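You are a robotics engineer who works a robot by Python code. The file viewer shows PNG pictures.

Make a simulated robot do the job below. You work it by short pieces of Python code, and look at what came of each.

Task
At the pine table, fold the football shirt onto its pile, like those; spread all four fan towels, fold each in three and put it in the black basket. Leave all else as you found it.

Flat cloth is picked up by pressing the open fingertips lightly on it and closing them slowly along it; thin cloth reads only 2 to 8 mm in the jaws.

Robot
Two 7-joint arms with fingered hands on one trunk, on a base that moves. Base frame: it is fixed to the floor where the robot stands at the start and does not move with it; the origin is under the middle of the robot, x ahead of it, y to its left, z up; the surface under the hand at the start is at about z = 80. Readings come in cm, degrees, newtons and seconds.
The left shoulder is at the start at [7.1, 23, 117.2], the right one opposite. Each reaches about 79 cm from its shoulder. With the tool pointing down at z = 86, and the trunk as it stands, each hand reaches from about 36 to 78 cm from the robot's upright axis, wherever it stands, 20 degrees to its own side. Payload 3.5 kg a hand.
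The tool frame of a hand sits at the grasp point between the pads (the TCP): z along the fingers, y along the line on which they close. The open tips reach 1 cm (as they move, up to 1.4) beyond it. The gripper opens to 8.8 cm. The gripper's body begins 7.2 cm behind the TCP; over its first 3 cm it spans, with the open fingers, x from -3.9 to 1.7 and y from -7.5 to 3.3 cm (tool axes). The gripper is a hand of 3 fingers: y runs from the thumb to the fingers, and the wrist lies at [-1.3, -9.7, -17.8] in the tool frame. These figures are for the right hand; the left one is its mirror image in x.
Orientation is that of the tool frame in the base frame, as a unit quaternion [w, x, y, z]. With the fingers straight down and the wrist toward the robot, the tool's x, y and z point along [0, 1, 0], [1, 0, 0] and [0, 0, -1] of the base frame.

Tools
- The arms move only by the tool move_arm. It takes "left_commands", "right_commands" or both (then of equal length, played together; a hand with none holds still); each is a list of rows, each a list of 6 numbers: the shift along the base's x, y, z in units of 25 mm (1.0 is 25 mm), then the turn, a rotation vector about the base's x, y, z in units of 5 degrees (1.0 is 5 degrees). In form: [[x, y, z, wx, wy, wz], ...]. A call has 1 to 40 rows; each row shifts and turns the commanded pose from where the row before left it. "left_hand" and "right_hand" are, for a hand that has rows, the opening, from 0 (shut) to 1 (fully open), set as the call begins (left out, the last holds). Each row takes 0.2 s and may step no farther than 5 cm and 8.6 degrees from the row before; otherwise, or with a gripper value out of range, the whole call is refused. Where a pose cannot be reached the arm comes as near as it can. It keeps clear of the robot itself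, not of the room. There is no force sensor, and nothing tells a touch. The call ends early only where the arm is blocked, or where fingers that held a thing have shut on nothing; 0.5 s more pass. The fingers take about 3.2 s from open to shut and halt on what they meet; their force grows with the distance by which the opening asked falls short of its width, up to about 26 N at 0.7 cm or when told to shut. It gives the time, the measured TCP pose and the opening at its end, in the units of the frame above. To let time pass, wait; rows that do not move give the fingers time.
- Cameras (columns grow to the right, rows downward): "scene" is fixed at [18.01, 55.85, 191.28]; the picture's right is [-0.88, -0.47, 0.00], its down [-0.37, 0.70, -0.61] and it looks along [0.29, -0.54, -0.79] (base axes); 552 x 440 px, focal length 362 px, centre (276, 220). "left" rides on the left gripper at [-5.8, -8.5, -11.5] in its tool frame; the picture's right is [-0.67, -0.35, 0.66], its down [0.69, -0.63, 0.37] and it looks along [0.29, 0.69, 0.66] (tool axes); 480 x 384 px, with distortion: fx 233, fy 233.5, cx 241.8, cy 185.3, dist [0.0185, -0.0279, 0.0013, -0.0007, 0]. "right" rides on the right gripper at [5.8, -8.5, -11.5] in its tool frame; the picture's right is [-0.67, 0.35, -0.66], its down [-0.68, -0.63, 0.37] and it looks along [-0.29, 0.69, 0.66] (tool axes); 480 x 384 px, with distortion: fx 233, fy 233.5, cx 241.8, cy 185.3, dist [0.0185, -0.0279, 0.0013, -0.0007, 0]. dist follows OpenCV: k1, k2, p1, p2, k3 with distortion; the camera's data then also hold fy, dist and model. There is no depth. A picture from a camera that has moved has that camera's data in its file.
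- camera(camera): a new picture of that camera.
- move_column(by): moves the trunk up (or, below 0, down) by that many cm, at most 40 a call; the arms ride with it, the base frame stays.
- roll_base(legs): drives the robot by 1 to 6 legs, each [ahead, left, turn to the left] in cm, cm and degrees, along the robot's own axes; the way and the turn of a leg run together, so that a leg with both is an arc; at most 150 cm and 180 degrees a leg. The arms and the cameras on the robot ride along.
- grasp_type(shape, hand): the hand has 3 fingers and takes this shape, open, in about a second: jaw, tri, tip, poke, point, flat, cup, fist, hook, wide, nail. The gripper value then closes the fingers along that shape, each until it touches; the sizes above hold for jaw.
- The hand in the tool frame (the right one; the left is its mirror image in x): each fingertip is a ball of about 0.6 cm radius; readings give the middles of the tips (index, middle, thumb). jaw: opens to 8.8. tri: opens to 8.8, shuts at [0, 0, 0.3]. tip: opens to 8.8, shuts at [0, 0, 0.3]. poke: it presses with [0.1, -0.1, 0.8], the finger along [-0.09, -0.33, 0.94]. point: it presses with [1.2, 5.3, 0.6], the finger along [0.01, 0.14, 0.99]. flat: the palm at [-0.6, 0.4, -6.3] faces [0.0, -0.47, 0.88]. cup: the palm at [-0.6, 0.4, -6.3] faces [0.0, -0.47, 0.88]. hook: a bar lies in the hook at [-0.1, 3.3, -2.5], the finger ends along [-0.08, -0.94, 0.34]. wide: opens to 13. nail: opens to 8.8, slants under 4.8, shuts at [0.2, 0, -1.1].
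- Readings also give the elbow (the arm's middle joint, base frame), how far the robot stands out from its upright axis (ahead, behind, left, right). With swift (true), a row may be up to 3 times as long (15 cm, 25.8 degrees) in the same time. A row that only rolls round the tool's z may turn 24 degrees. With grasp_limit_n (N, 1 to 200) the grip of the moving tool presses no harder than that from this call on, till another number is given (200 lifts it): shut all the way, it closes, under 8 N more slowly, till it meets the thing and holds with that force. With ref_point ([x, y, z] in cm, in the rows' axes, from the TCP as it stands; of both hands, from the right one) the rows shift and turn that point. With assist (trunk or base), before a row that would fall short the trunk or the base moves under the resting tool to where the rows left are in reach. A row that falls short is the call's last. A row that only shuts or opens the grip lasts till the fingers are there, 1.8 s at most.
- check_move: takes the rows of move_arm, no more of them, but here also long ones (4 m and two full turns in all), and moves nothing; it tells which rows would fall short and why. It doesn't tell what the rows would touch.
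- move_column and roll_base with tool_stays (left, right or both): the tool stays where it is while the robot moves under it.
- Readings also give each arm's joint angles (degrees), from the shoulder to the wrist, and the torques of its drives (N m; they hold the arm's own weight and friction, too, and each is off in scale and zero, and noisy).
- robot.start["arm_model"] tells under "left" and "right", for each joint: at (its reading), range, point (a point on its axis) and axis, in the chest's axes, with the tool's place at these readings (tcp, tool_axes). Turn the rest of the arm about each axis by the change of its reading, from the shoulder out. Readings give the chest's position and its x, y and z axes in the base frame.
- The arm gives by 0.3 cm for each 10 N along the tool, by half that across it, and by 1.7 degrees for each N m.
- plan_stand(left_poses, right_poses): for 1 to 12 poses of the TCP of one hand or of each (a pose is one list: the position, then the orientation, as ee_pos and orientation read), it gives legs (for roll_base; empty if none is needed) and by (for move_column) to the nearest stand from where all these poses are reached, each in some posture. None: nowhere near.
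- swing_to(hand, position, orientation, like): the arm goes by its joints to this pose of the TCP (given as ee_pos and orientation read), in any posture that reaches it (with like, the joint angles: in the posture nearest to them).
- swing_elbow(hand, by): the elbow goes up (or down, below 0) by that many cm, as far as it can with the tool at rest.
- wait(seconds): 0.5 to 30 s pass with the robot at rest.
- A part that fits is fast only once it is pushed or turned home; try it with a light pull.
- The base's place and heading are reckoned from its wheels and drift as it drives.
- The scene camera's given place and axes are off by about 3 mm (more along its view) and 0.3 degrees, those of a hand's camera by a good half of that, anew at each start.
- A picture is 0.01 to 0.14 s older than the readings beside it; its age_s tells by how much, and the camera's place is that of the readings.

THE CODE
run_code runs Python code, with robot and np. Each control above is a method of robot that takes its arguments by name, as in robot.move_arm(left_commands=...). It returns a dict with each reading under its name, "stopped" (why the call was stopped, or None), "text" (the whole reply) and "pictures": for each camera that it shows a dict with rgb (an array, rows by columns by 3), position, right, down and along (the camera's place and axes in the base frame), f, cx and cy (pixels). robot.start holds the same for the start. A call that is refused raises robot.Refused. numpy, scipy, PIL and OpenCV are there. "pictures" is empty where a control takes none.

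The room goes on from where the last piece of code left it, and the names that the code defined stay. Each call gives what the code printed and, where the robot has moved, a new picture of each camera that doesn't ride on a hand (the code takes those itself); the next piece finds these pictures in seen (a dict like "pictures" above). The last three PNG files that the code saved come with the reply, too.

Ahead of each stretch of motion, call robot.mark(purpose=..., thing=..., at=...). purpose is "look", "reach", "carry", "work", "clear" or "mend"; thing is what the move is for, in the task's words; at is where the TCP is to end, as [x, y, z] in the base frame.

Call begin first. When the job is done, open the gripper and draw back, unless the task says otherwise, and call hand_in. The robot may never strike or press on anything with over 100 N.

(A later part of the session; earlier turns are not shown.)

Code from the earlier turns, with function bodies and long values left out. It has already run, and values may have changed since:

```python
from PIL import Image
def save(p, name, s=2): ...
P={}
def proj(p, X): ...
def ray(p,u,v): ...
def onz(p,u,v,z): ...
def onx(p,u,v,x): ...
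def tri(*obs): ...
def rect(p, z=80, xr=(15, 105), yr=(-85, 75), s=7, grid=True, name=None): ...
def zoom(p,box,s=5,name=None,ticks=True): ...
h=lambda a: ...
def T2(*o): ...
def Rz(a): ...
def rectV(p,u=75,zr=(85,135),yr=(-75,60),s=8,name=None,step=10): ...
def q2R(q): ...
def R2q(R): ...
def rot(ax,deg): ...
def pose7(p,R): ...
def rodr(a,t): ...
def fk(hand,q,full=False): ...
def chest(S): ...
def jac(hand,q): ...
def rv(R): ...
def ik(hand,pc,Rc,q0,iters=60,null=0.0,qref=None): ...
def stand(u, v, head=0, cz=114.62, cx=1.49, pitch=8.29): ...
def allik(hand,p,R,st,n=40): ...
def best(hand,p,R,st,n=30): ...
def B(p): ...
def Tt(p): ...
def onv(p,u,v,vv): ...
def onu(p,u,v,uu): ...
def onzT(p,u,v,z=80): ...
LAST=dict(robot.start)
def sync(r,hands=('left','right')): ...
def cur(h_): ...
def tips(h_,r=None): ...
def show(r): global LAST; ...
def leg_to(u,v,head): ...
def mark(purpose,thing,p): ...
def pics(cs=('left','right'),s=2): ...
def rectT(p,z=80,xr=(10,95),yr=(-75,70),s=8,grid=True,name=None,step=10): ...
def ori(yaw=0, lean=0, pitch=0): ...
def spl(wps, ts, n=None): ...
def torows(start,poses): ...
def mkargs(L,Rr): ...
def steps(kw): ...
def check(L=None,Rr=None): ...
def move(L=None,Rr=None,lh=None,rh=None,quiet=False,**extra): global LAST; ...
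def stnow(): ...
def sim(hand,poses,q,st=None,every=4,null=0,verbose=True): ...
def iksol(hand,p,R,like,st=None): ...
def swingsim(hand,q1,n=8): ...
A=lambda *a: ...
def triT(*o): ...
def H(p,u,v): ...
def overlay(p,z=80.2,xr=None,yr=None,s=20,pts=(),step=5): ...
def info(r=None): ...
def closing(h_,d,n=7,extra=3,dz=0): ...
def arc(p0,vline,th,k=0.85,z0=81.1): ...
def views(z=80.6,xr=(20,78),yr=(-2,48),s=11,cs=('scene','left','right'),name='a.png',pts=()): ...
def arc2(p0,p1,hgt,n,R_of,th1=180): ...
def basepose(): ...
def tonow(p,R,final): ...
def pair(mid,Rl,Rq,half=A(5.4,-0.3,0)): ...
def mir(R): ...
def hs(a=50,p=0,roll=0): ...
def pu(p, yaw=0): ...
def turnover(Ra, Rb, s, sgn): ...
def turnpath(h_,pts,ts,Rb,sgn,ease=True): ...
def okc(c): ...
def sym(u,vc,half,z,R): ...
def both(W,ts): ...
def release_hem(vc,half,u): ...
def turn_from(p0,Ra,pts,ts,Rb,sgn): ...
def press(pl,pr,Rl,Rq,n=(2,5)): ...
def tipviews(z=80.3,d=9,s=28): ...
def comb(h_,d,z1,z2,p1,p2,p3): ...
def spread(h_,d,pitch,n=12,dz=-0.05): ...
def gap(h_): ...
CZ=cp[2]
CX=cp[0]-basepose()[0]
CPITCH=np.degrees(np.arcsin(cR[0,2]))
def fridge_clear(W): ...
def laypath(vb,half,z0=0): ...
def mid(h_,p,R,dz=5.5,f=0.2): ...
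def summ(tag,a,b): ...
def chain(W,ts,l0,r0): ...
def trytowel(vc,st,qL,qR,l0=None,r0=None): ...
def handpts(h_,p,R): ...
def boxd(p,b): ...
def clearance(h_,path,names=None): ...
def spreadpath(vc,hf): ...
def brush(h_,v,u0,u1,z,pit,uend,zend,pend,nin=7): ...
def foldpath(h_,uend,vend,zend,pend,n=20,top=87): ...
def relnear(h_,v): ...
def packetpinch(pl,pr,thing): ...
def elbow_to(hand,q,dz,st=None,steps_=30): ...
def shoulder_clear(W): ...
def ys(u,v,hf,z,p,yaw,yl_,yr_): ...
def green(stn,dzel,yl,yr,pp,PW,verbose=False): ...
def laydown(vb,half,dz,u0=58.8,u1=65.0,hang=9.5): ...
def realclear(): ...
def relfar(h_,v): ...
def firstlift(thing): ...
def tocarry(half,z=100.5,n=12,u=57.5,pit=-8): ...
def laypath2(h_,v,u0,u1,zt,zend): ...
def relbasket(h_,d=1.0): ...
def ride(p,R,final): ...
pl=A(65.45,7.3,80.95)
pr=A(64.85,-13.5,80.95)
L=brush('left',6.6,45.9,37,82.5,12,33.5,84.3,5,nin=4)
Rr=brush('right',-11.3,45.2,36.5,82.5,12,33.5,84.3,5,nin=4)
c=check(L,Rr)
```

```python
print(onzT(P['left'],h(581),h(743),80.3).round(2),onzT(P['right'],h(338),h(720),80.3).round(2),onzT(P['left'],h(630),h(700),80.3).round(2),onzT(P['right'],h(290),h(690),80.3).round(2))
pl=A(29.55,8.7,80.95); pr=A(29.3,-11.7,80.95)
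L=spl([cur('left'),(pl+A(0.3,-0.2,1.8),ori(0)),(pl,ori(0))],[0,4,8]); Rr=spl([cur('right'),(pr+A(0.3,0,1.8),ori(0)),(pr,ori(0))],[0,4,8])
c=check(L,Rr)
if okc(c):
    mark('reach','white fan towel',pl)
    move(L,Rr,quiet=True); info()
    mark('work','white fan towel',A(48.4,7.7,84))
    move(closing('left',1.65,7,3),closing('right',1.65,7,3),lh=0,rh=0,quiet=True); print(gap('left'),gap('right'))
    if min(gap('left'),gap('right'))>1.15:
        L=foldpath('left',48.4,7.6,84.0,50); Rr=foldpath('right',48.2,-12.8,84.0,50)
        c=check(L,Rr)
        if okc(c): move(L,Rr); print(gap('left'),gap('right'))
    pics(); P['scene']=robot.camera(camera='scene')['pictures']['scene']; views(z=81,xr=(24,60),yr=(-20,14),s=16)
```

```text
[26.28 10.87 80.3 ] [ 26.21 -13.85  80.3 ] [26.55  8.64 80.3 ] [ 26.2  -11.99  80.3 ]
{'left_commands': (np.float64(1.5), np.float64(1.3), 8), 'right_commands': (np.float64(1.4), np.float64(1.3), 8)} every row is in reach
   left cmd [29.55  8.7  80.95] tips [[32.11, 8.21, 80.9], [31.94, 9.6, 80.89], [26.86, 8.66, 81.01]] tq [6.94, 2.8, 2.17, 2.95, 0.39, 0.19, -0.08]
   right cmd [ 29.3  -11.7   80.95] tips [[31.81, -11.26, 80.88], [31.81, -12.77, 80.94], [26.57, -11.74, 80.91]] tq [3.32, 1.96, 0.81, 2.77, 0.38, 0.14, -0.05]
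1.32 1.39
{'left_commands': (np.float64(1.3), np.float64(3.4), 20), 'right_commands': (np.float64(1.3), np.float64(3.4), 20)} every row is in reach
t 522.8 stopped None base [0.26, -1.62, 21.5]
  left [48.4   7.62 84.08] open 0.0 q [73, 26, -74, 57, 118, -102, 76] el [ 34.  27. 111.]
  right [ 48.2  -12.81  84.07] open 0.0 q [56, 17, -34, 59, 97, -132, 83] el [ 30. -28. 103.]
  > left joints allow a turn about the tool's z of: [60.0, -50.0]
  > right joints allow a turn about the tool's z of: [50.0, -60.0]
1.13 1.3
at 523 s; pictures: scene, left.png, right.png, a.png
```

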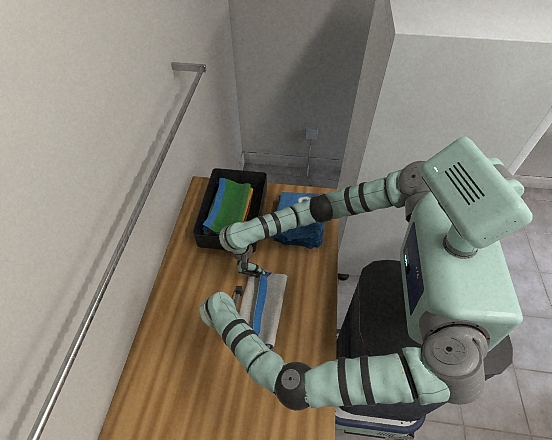

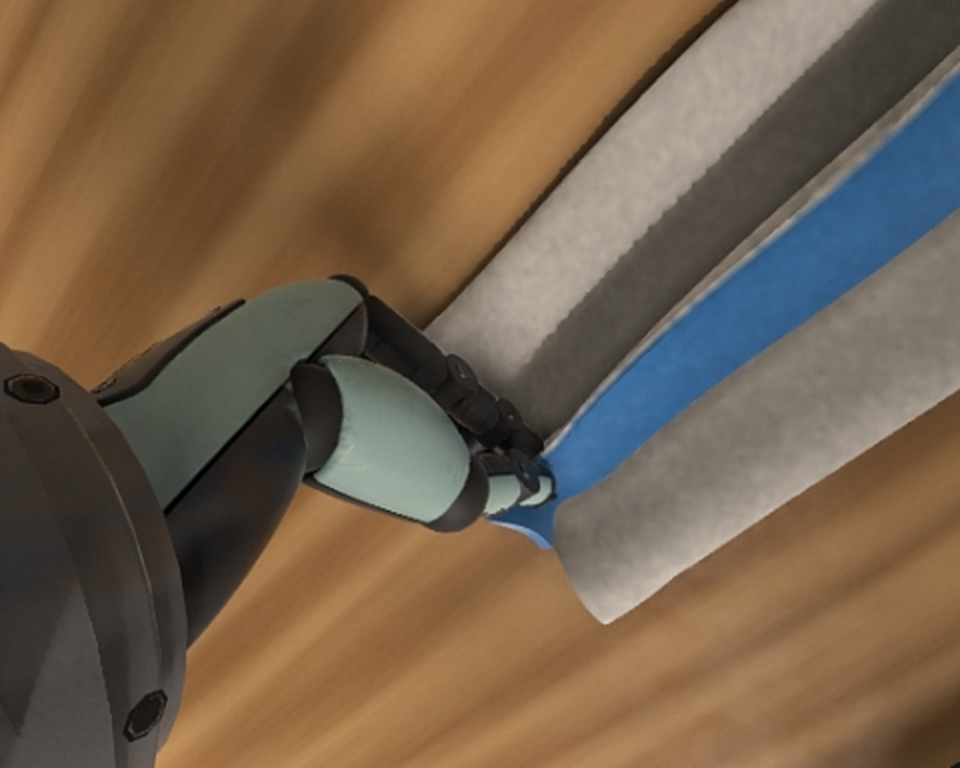

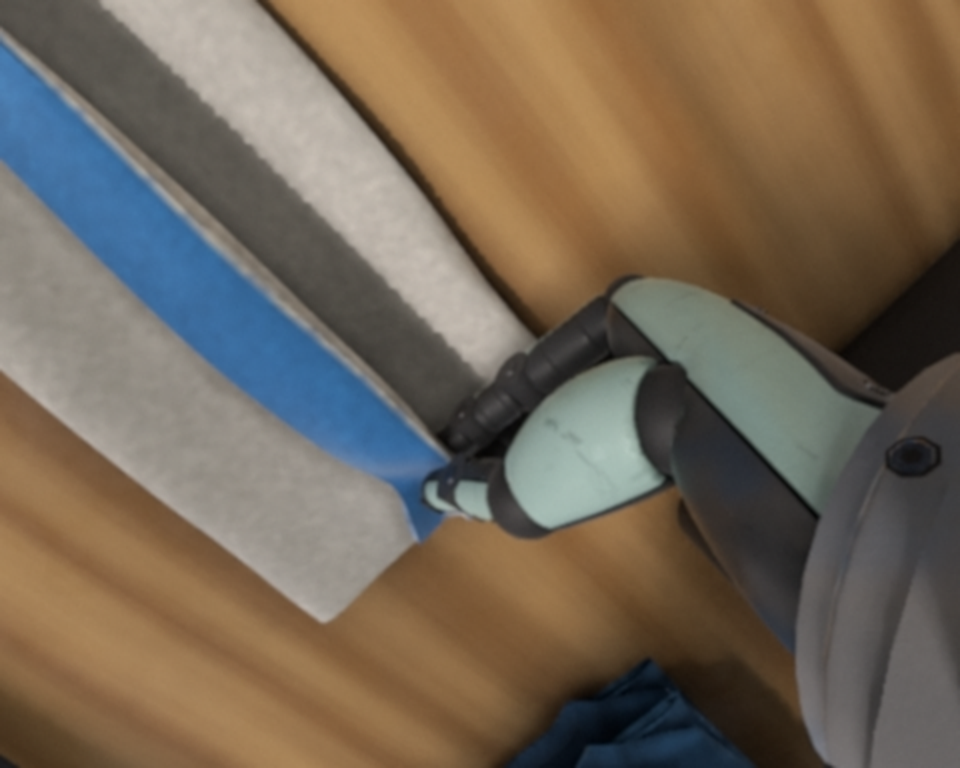

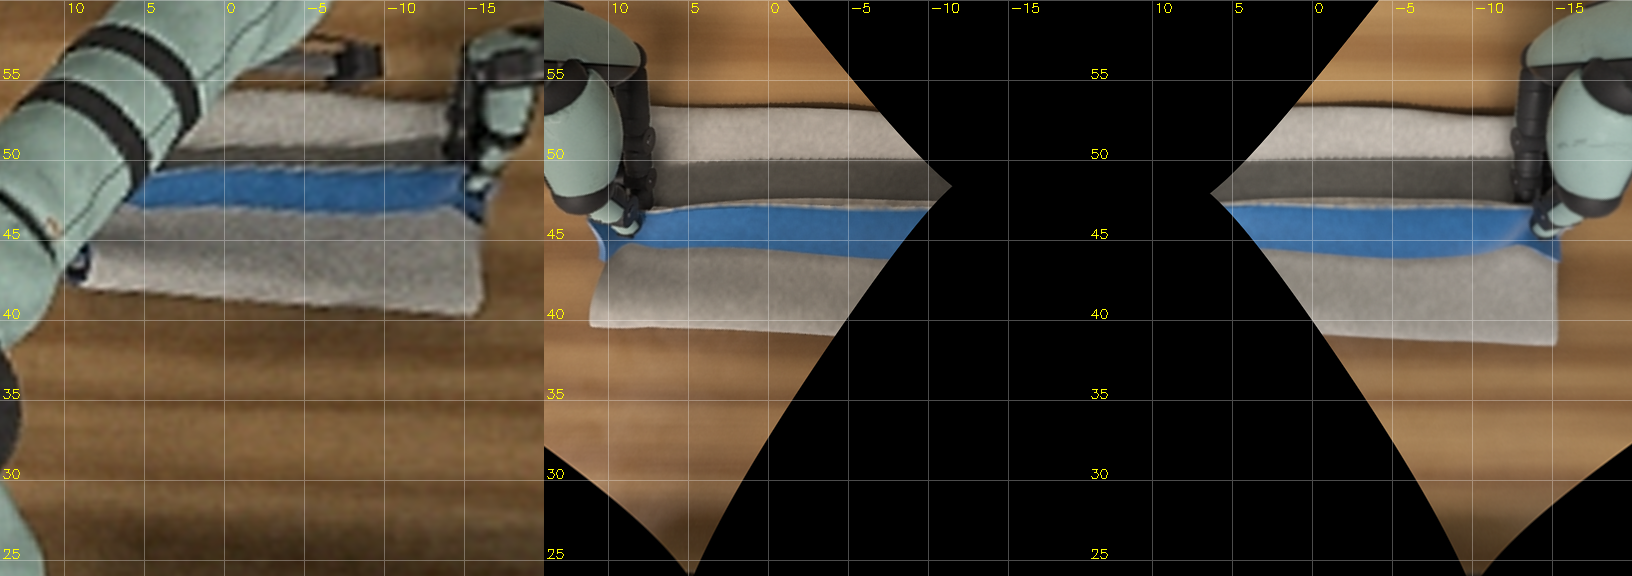

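```python
mark('clear','white fan towel',A(48.9,6.7,86.3))
L=relnear('left',6.7); Rr=relnear('right',-11.9)
move(L,Rr,lh=0.44,rh=0.44); pics()
P['scene']=robot.camera(camera='scene')['pictures']['scene']; views(z=81.6,xr=(28,60),yr=(-20,14),s=16)
```

```text
t 525.3 stopped None base [0.26, -1.62, 21.5]
  left [48.86  6.74 86.41] open 3.89 q [69, 42, -79, 104, 63, -87, 112] el [ 32.  35. 112.]
  right [ 48.61 -11.97  86.37] open 4.0 q [38, 26, -39, 105, 52, -109, 86] el [ 23. -35.  98.]
  > left joints allow a turn about the tool's z of: [170.0, -50.0]
  > right joints allow a turn about the tool's z of: [70.0, -300.0]
at 525 s; pictures: scene, left.png, right.png, a.png
```

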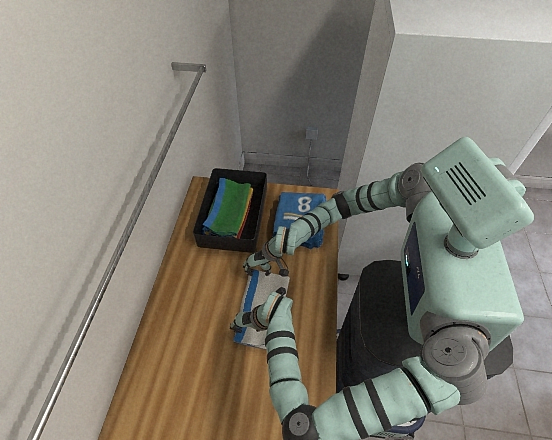

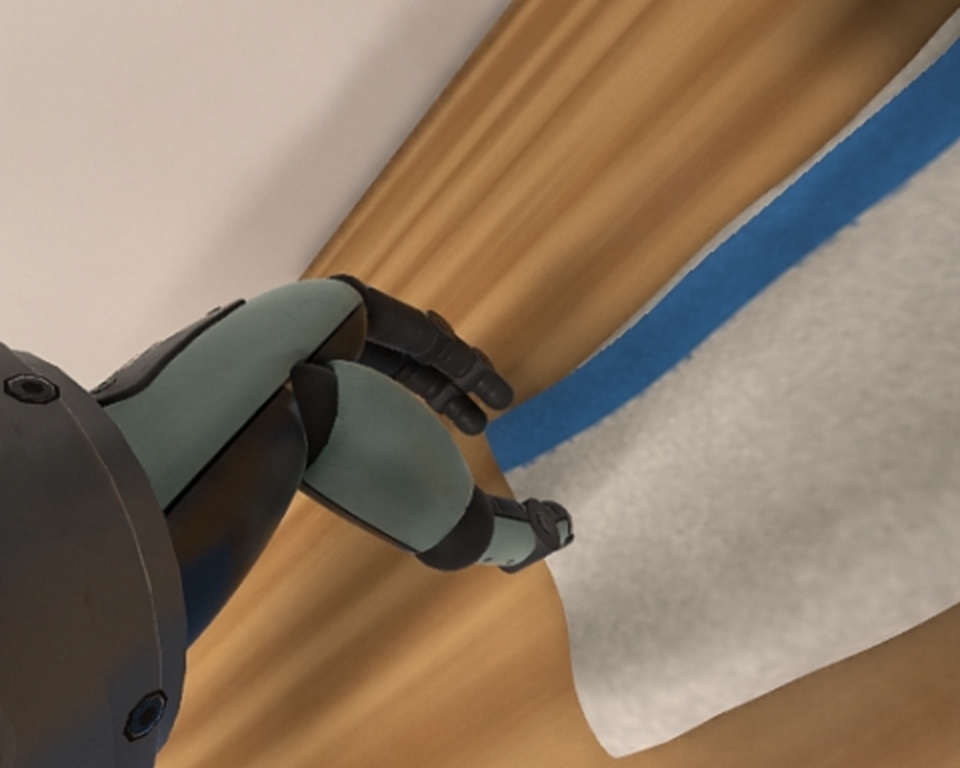

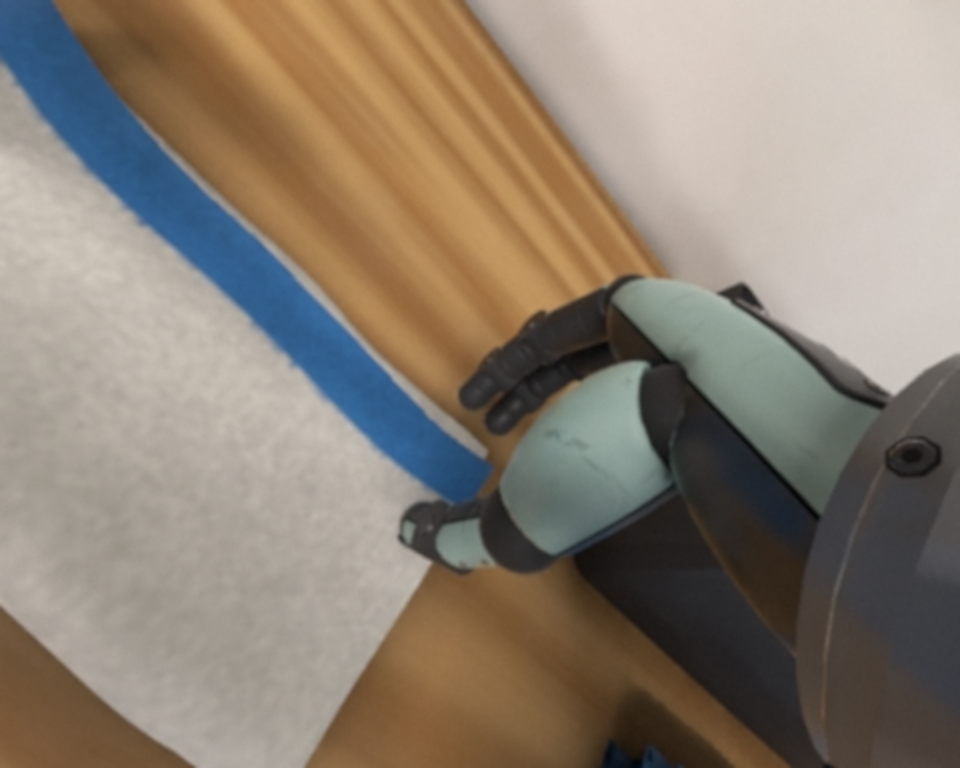

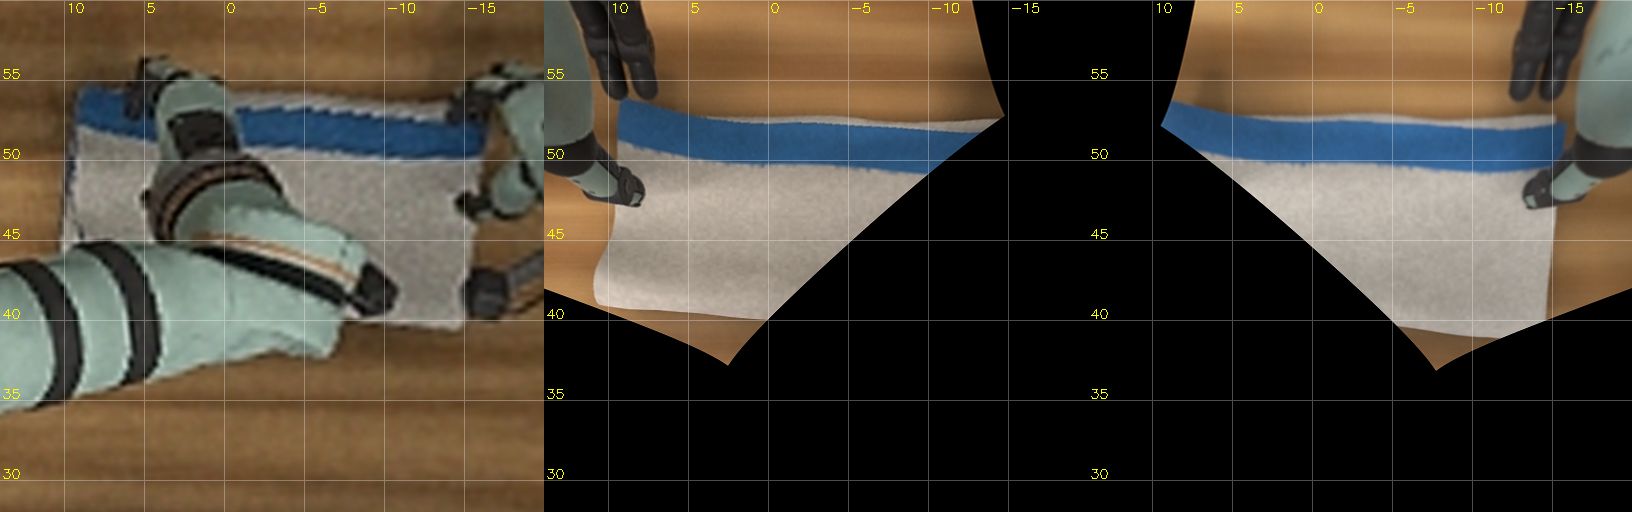

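```python
packetpinch(A(50.9,6.3,81.5),A(50.3,-12.3,81.5),'white fan towel')
if min(gap('left'),gap('right'))>1.6: firstlift('white fan towel')
pics(); P['scene']=robot.camera(camera='scene')['pictures']['scene']; zoom(P['scene'],(205,245,335,375),7,'a.png')
```

```text
left cmd [50.9  6.3 81.5] tips [[53.7, 5.86, 81.08], [53.79, 7.22, 81.09], [47.84, 6.3, 81.78]] tq [12.99, 2.98, 5.07, 1.78, -0.06, 0.13, -0.05]
   right cmd [ 50.3 -12.3  81.5] tips [[53.09, -11.84, 80.97], [53.09, -13.22, 80.96], [47.25, -12.31, 81.72]] tq [9.97, 2.26, 3.4, 3.78, -0.07, 0.08, -0.01]
   left cmd [49.4  6.3 81.5] tips [[49.71, 5.83, 81.32], [49.75, 7.09, 81.3], [47.79, 6.31, 81.55]] tq [11.82, 2.87, 3.93, 1.44, 0.04, -0.21, -0.07]
   right cmd [ 48.8 -12.3  81.5] tips [[49.17, -11.76, 81.25], [49.15, -13.1, 81.19], [47.19, -12.21, 81.57]] tq [8.98, 2.06, 3.24, 3.51, -0.19, -0.22, -0.01]
1.96 2.0
t 532.1 stopped None base [0.26, -1.62, 21.5]
  left [49.09  6.19 90.15] open 0.0 q [72, 43, -78, 110, 63, -93, 117] el [ 32.  35. 114.]
  right [ 48.81 -12.41  90.19] open 0.0 q [38, 27, -36, 111, 52, -113, 88] el [ 23. -36.  98.]
  > left joints allow a turn about the tool's z of: [300.0, -40.0]
  > right joints allow a turn about the tool's z of: [60.0, -300.0]
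1.85 1.72
at 532 s; pictures: scene, left.png, right.png, a.png
```

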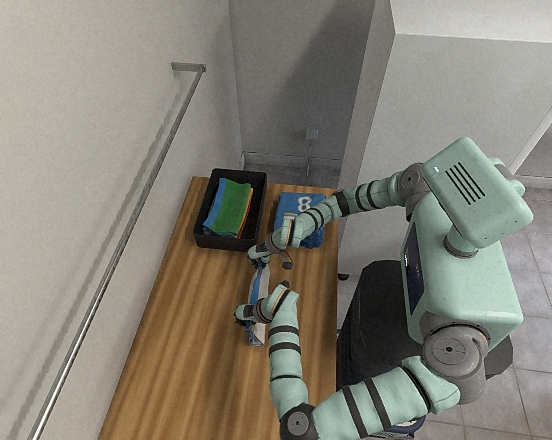

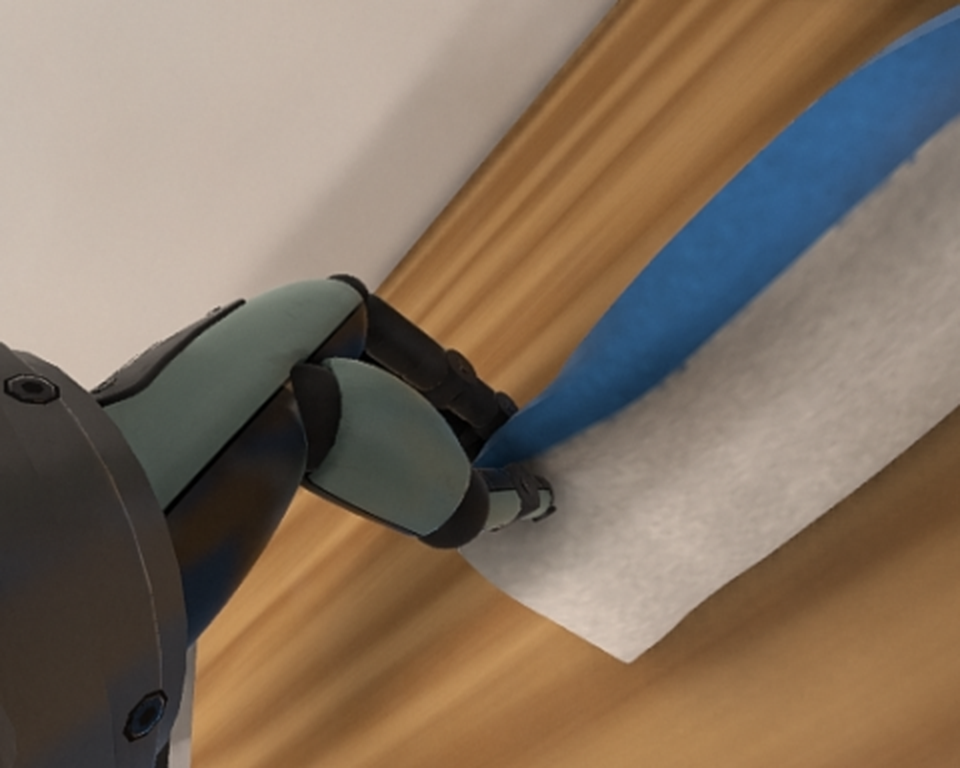

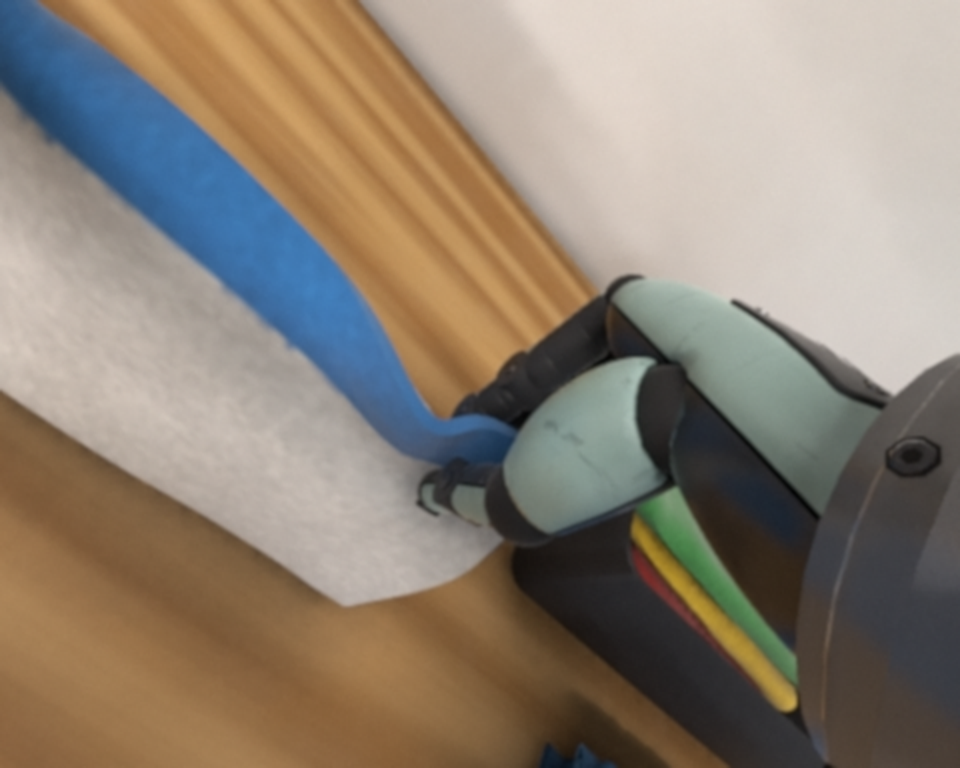

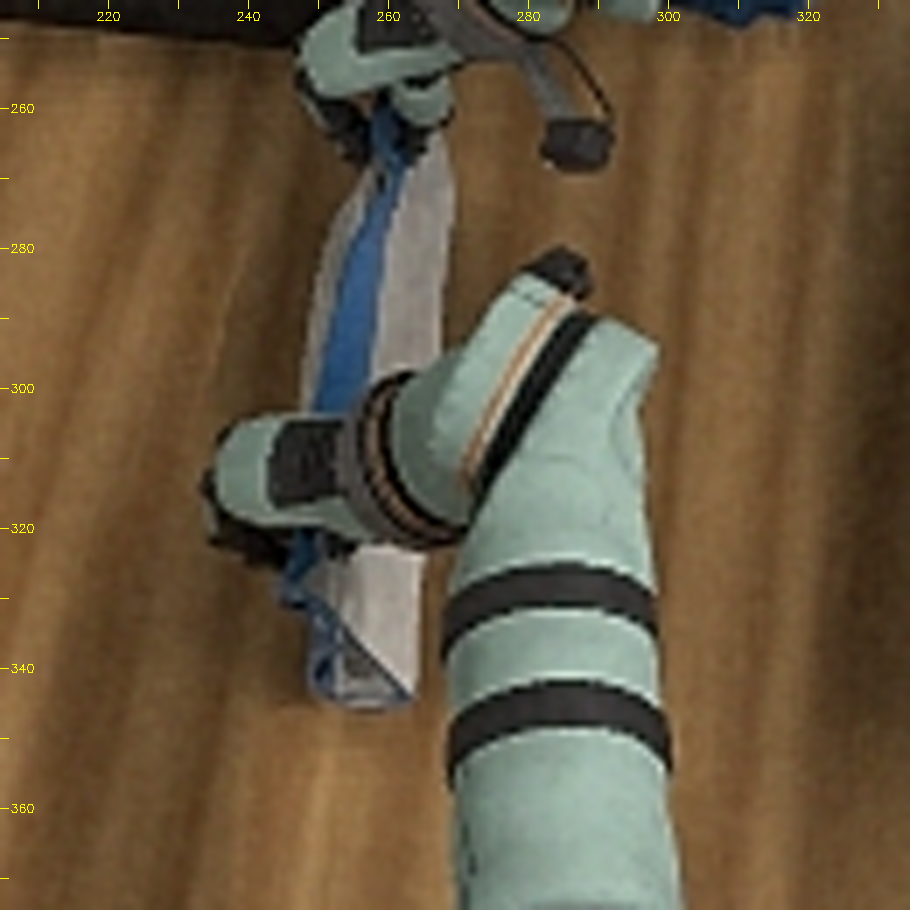

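```python
FS=(1,-14.7,-13); vb=-39.8; half=9.45
L,Rr=tocarry(half,z=101,u=59.5,pit=-3)
qR=np.array(LAST['right_joint angles']); b=sim('right',Rr,qR,verbose=False)
st=stand(*FS,CZ,CX,CPITCH)
W=[sym(59.5,vb,half,101,ori(0,0,-3)),sym(58.5,vb,half,95,ori(0,0,-5)),sym(61,vb,half,91,ori(0,0,-10)),sym(65,vb,half,87,ori(0,0,-16))]
cl=[round(fridge_clear(x[2]),1) for x in sim('right',[w[1] for w in W],b[-1][0],st,verbose=False)]; print(cl)
c=check(L,Rr)
if okc(c) and min(cl)>7:
    mark('carry','white fan towel',A(59.5,-30.4,101))
    move(L,Rr); print(gap('left'),gap('right'))
    qR=np.array(LAST['right_joint angles'])
    cl=[round(fridge_clear(x[2]),1) for x in sim('right',[w[1] for w in W],qR,st,verbose=False)]; print(cl)
    if min(cl)>7:
        r=robot.roll_base(legs=[leg_to(*FS)]); show(r); sync(r); print(basepose(),gap('left'),gap('right'),realclear()); pics()
        P['scene']=robot.camera(camera='scene')['pictures']['scene']; zoom(P['scene'],(185,140,295,260),8,'a.png')
```

```text
[np.float64(9.0), np.float64(7.4), np.float64(8.7), np.float64(12.0)]
{'left_commands': (np.float64(1.9), np.float64(1.2), 12), 'right_commands': (np.float64(2.4), np.float64(1.2), 12)} every row is in reach
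t 535.2 stopped None base [0.26, -1.62, 21.5]
  left [ 60.26  -3.81 101.06] open 0.0 q [90, 20, -72, 71, 77, -101, 115] el [ 36.  21. 119.]
  right [ 64.54 -22.23 101.07] open 0.0 q [58, 35, -22, 79, 68, -93, 44] el [ 30. -37. 108.]
  > left joints allow a turn about the tool's z of: [110.0, -50.0]
  > right joints allow a turn about the tool's z of: [80.0, -70.0]
1.82 1.67
[np.float64(9.1), np.float64(7.4), np.float64(8.7), np.float64(12.0)]
t 537.5 stopped None base [6.22, -13.64, 9.0]
  left [ 59.61 -30.03 101.07] open 0.0 q [90, 21, -72, 72, 77, -101, 115] el [ 41.  -1. 119.]
  right [ 59.75 -48.92 101.05] open 0.0 q [58, 35, -22, 80, 68, -93, 44] el [ 23. -56. 108.]
(np.float64(0.801184493382708), np.float64(-14.969839792314517), np.float64(-12.45)) 1.94 1.64 9.0
at 538 s; pictures: scene, left.png, right.png, a.png
```

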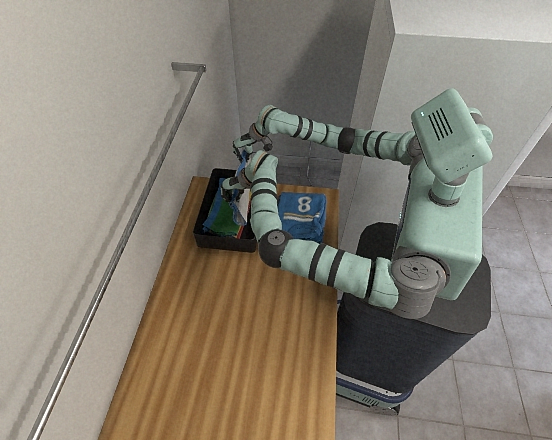

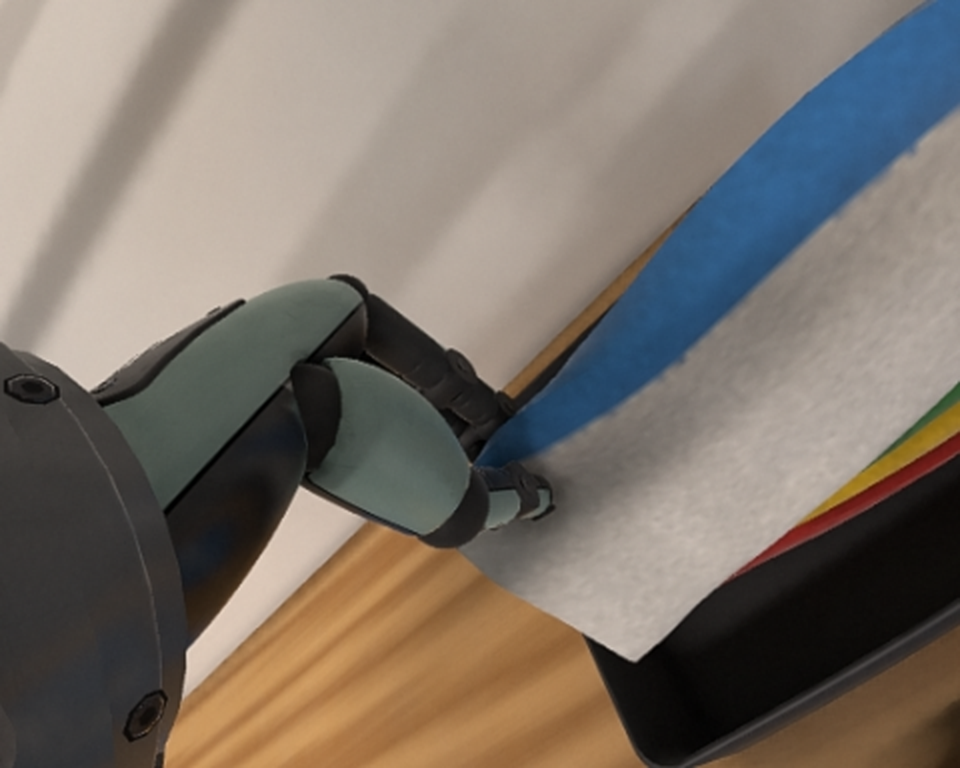

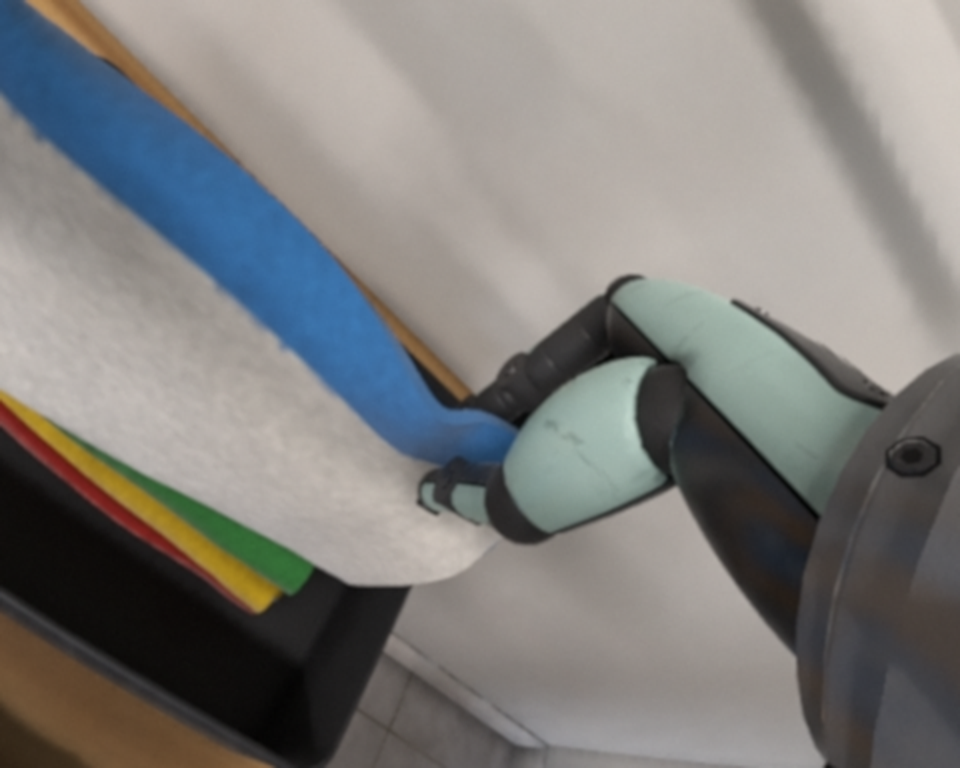

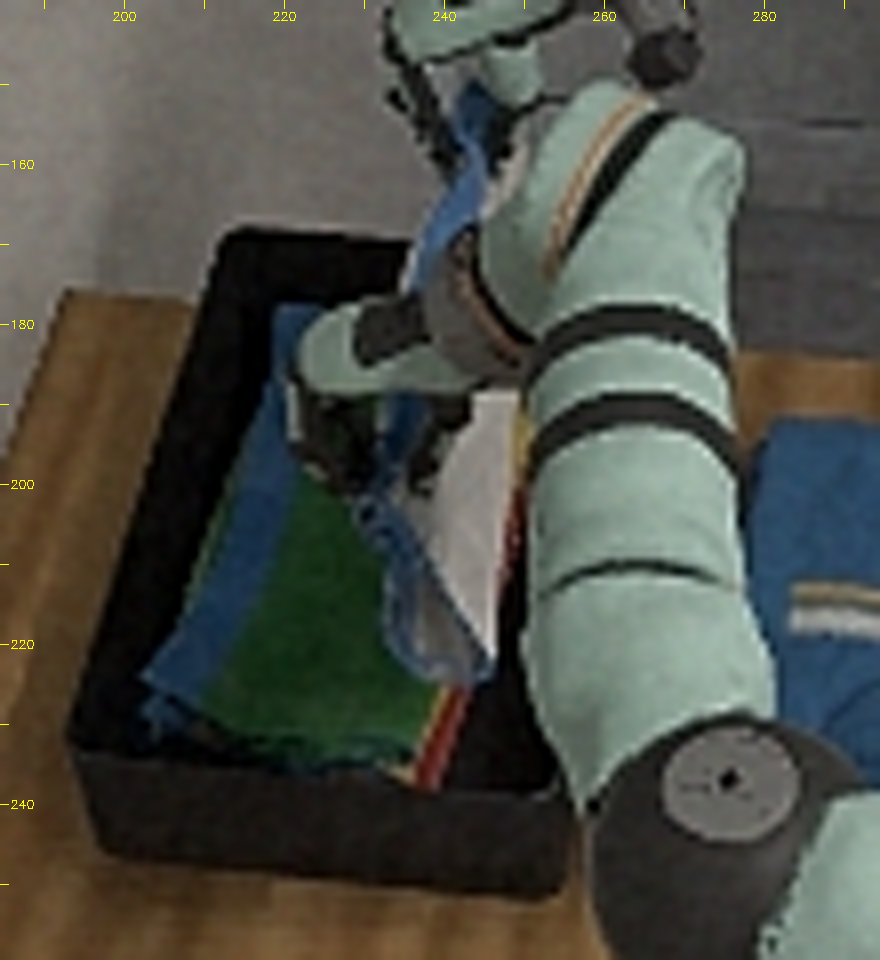

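```python
print('green near R corner',[onv(P['right'],h(292),h(594),vv).round(1) for vv in (-51.3,-51.8)], 'yellow',[onv(P['right'],h(258),h(613),vv).round(1) for vv in (-51.3,-51.8)])
print('scene green R near',[onv(P['scene'],249.5,183.3,vv).round(1) for vv in (-52,-52.7)],'scene green R far',[onv(P['scene'],219,177.5,vv).round(1) for vv in (-52,-52.7)])
print('scene green L far',[onv(P['scene'],202.3,224,vv).round(1) for vv in (-27.5,-28.2)],'L mid',[onv(P['scene'],222,232,vv).round(1) for vv in (-27.5,-28.2)],'L near',[onv(P['scene'],233,231.5,vv).round(1) for vv in (-27.5,-28.2)])
print('scene rim',onzT(P['scene'],193.5,232,87.7).round(1),onzT(P['scene'],254.5,238.5,87.7).round(1),onzT(P['scene'],213,168,87.7).round(1))
print('white bottom',onv(P['left'],h(636),h(662),-26.9).round(1),onv(P['right'],h(352),h(586),-52).round(1))
print('rim',onzT(P['left'],h(582),h(635),87.7).round(1),onzT(P['left'],h(950),h(620),87.7).round(1),onzT(P['right'],h(410),h(588),87.7).round(1))
```

```text
green near R corner [array([ 58.4, -51.3,  85. ]), array([ 58.9, -51.8,  83.3])] yellow [array([ 57.6, -51.3,  81.4]), array([ 58.1, -51.8,  79.6])]
scene green R near [array([ 58.9, -52. ,  86.5]), array([ 59. , -52.7,  85.7])] scene green R far [array([ 70.9, -52. ,  88.3]), array([ 71.2, -52.7,  87.6])]
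scene green L far [array([ 71.5, -27.5,  90. ]), array([ 71.8, -28.2,  89.1])] L mid [array([ 64.9, -27.5,  86.3]), array([ 65.2, -28.2,  85.3])] L near [array([ 60.8, -27.5,  87.2]), array([ 61.1, -28.2,  86.2])]
scene rim [ 74.5 -25.4  87.7] [ 52.7 -25.   87.7] [ 74.7 -57.6  87.7]
white bottom [ 55.  -26.9  92.2] [ 58.6 -52.   90.1]
rim [ 58.3 -22.8  87.7] [ 51.8 -36.4  87.7] [ 61.3 -56.1  87.7]
at 538 s; pictures: none, as the robot has not moved
```

```python
L=laypath2('left',-30.0,60,65.0,95,87.0); Rr=laypath2('right',-48.9,58.9,64.8,96.3,86.9)
qR=np.array(LAST['right_joint angles']); cl=[round(fridge_clear(x[2]),1) for x in sim('right',Rr,qR,verbose=False)]; print(min(cl))
c=check(L,Rr)
if okc(c) and min(cl)>7:
    mark('carry','white fan towel',L[-1][0])
    move(L,Rr); info(); print(gap('left'),gap('right')); pics()
    P['scene']=robot.camera(camera='scene')['pictures']['scene']; views(z=86.5,xr=(48,78),yr=(-60,-20),s=14)
```

```text
7.5
{'left_commands': (np.float64(0.9), np.float64(1.0), 18), 'right_commands': (np.float64(1.3), np.float64(1.0), 18)} every row is in reach
t 542.3 stopped None base [6.2, -13.62, 9.0]
  left [ 64.95 -29.99  87.08] open 0.0 q [79, 9, -83, 48, 45, -74, 113] el [ 38.  -4. 111.]
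  right [ 64.78 -48.66  87.08] open 0.0 q [50, 26, -26, 60, 42, -48, 26] el [ 22. -52. 102.]
  > left joints allow a turn about the tool's z of: [50.0, -20.0]
  > right joints allow a turn about the tool's z of: [80.0, -50.0]
   left cmd [ 65. -30.  87.] tips [[65.37, -30.48, 86.84], [65.51, -29.01, 86.72], [63.73, -29.9, 86.45]] tq [13.87, 4.1, 2.99, 0.27, -0.19, -0.39, -0.1]
   right cmd [ 64.8 -48.9  86.9] tips [[65.11, -48.12, 86.73], [65.33, -49.52, 86.59], [63.64, -48.61, 86.45]] tq [12.25, 4.91, 2.94, 2.67, -0.38, -0.11, -0.07]
1.74 1.58
at 543 s; pictures: scene, left.png, right.png, a.png
```

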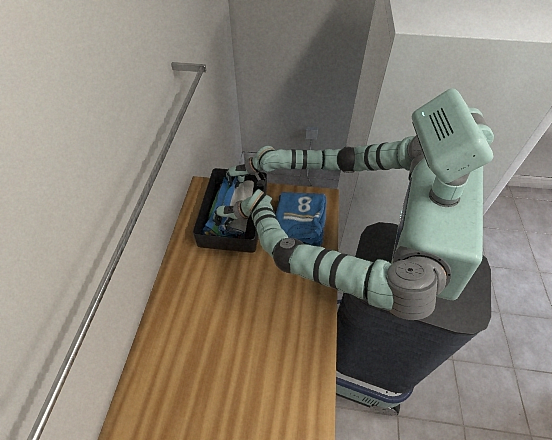

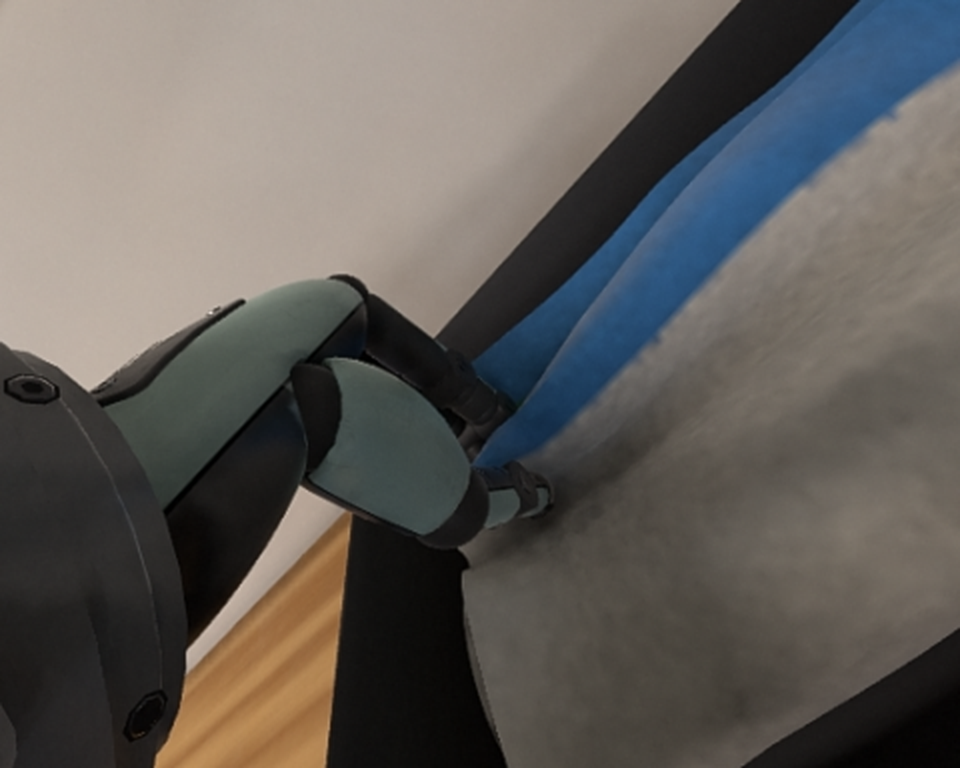

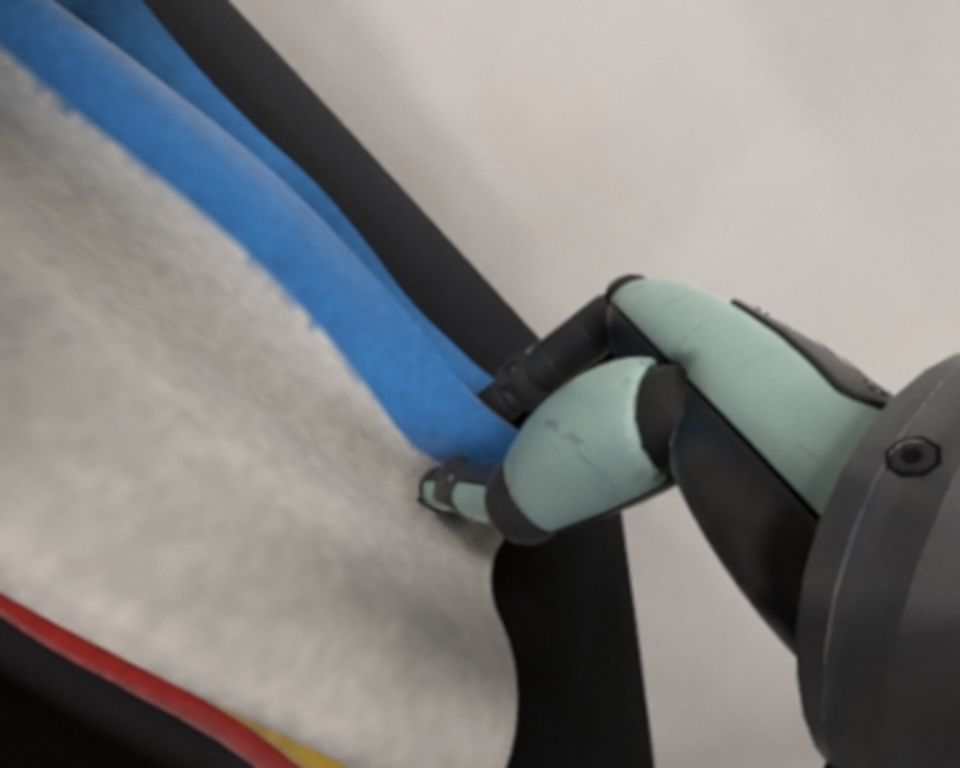

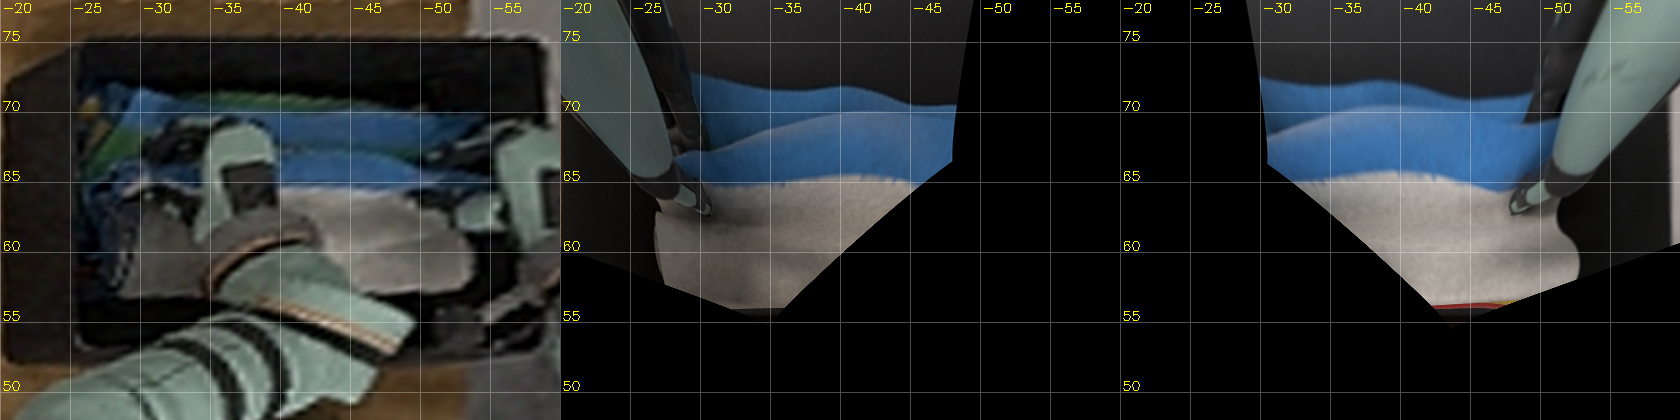

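```python
L2,L3=relbasket('left',1.0); R2,R3=relbasket('right')
c=check(L2+L3,R2+R3)
if okc(c):
    mark('clear','white fan towel',L3[-1][0])
    move(L2,R2,lh=0.2,rh=0.2,quiet=True); move(L3,R3,lh=0.35,rh=0.35); pics()
    P['scene']=robot.camera(camera='scene')['pictures']['scene']; views(z=87,xr=(48,78),yr=(-60,-20),s=14)
```

```text
{'left_commands': (np.float64(1.4), np.float64(2.0), 12), 'right_commands': (np.float64(1.4), np.float64(2.0), 12)} every row is in reach
t 546.7 stopped None base [6.2, -13.62, 9.0]
  left [ 63.96 -29.87  95.06] open 3.06 q [84, 16, -80, 66, 50, -89, 119] el [ 40.  -2. 115.]
  right [ 63.97 -48.67  95.02] open 3.02 q [49, 30, -22, 76, 44, -59, 32] el [ 21. -54. 103.]
  > left joints allow a turn about the tool's z of: [60.0, -40.0]
  > right joints allow a turn about the tool's z of: [110.0, -70.0]
at 547 s; pictures: scene, left.png, right.png, a.png
```

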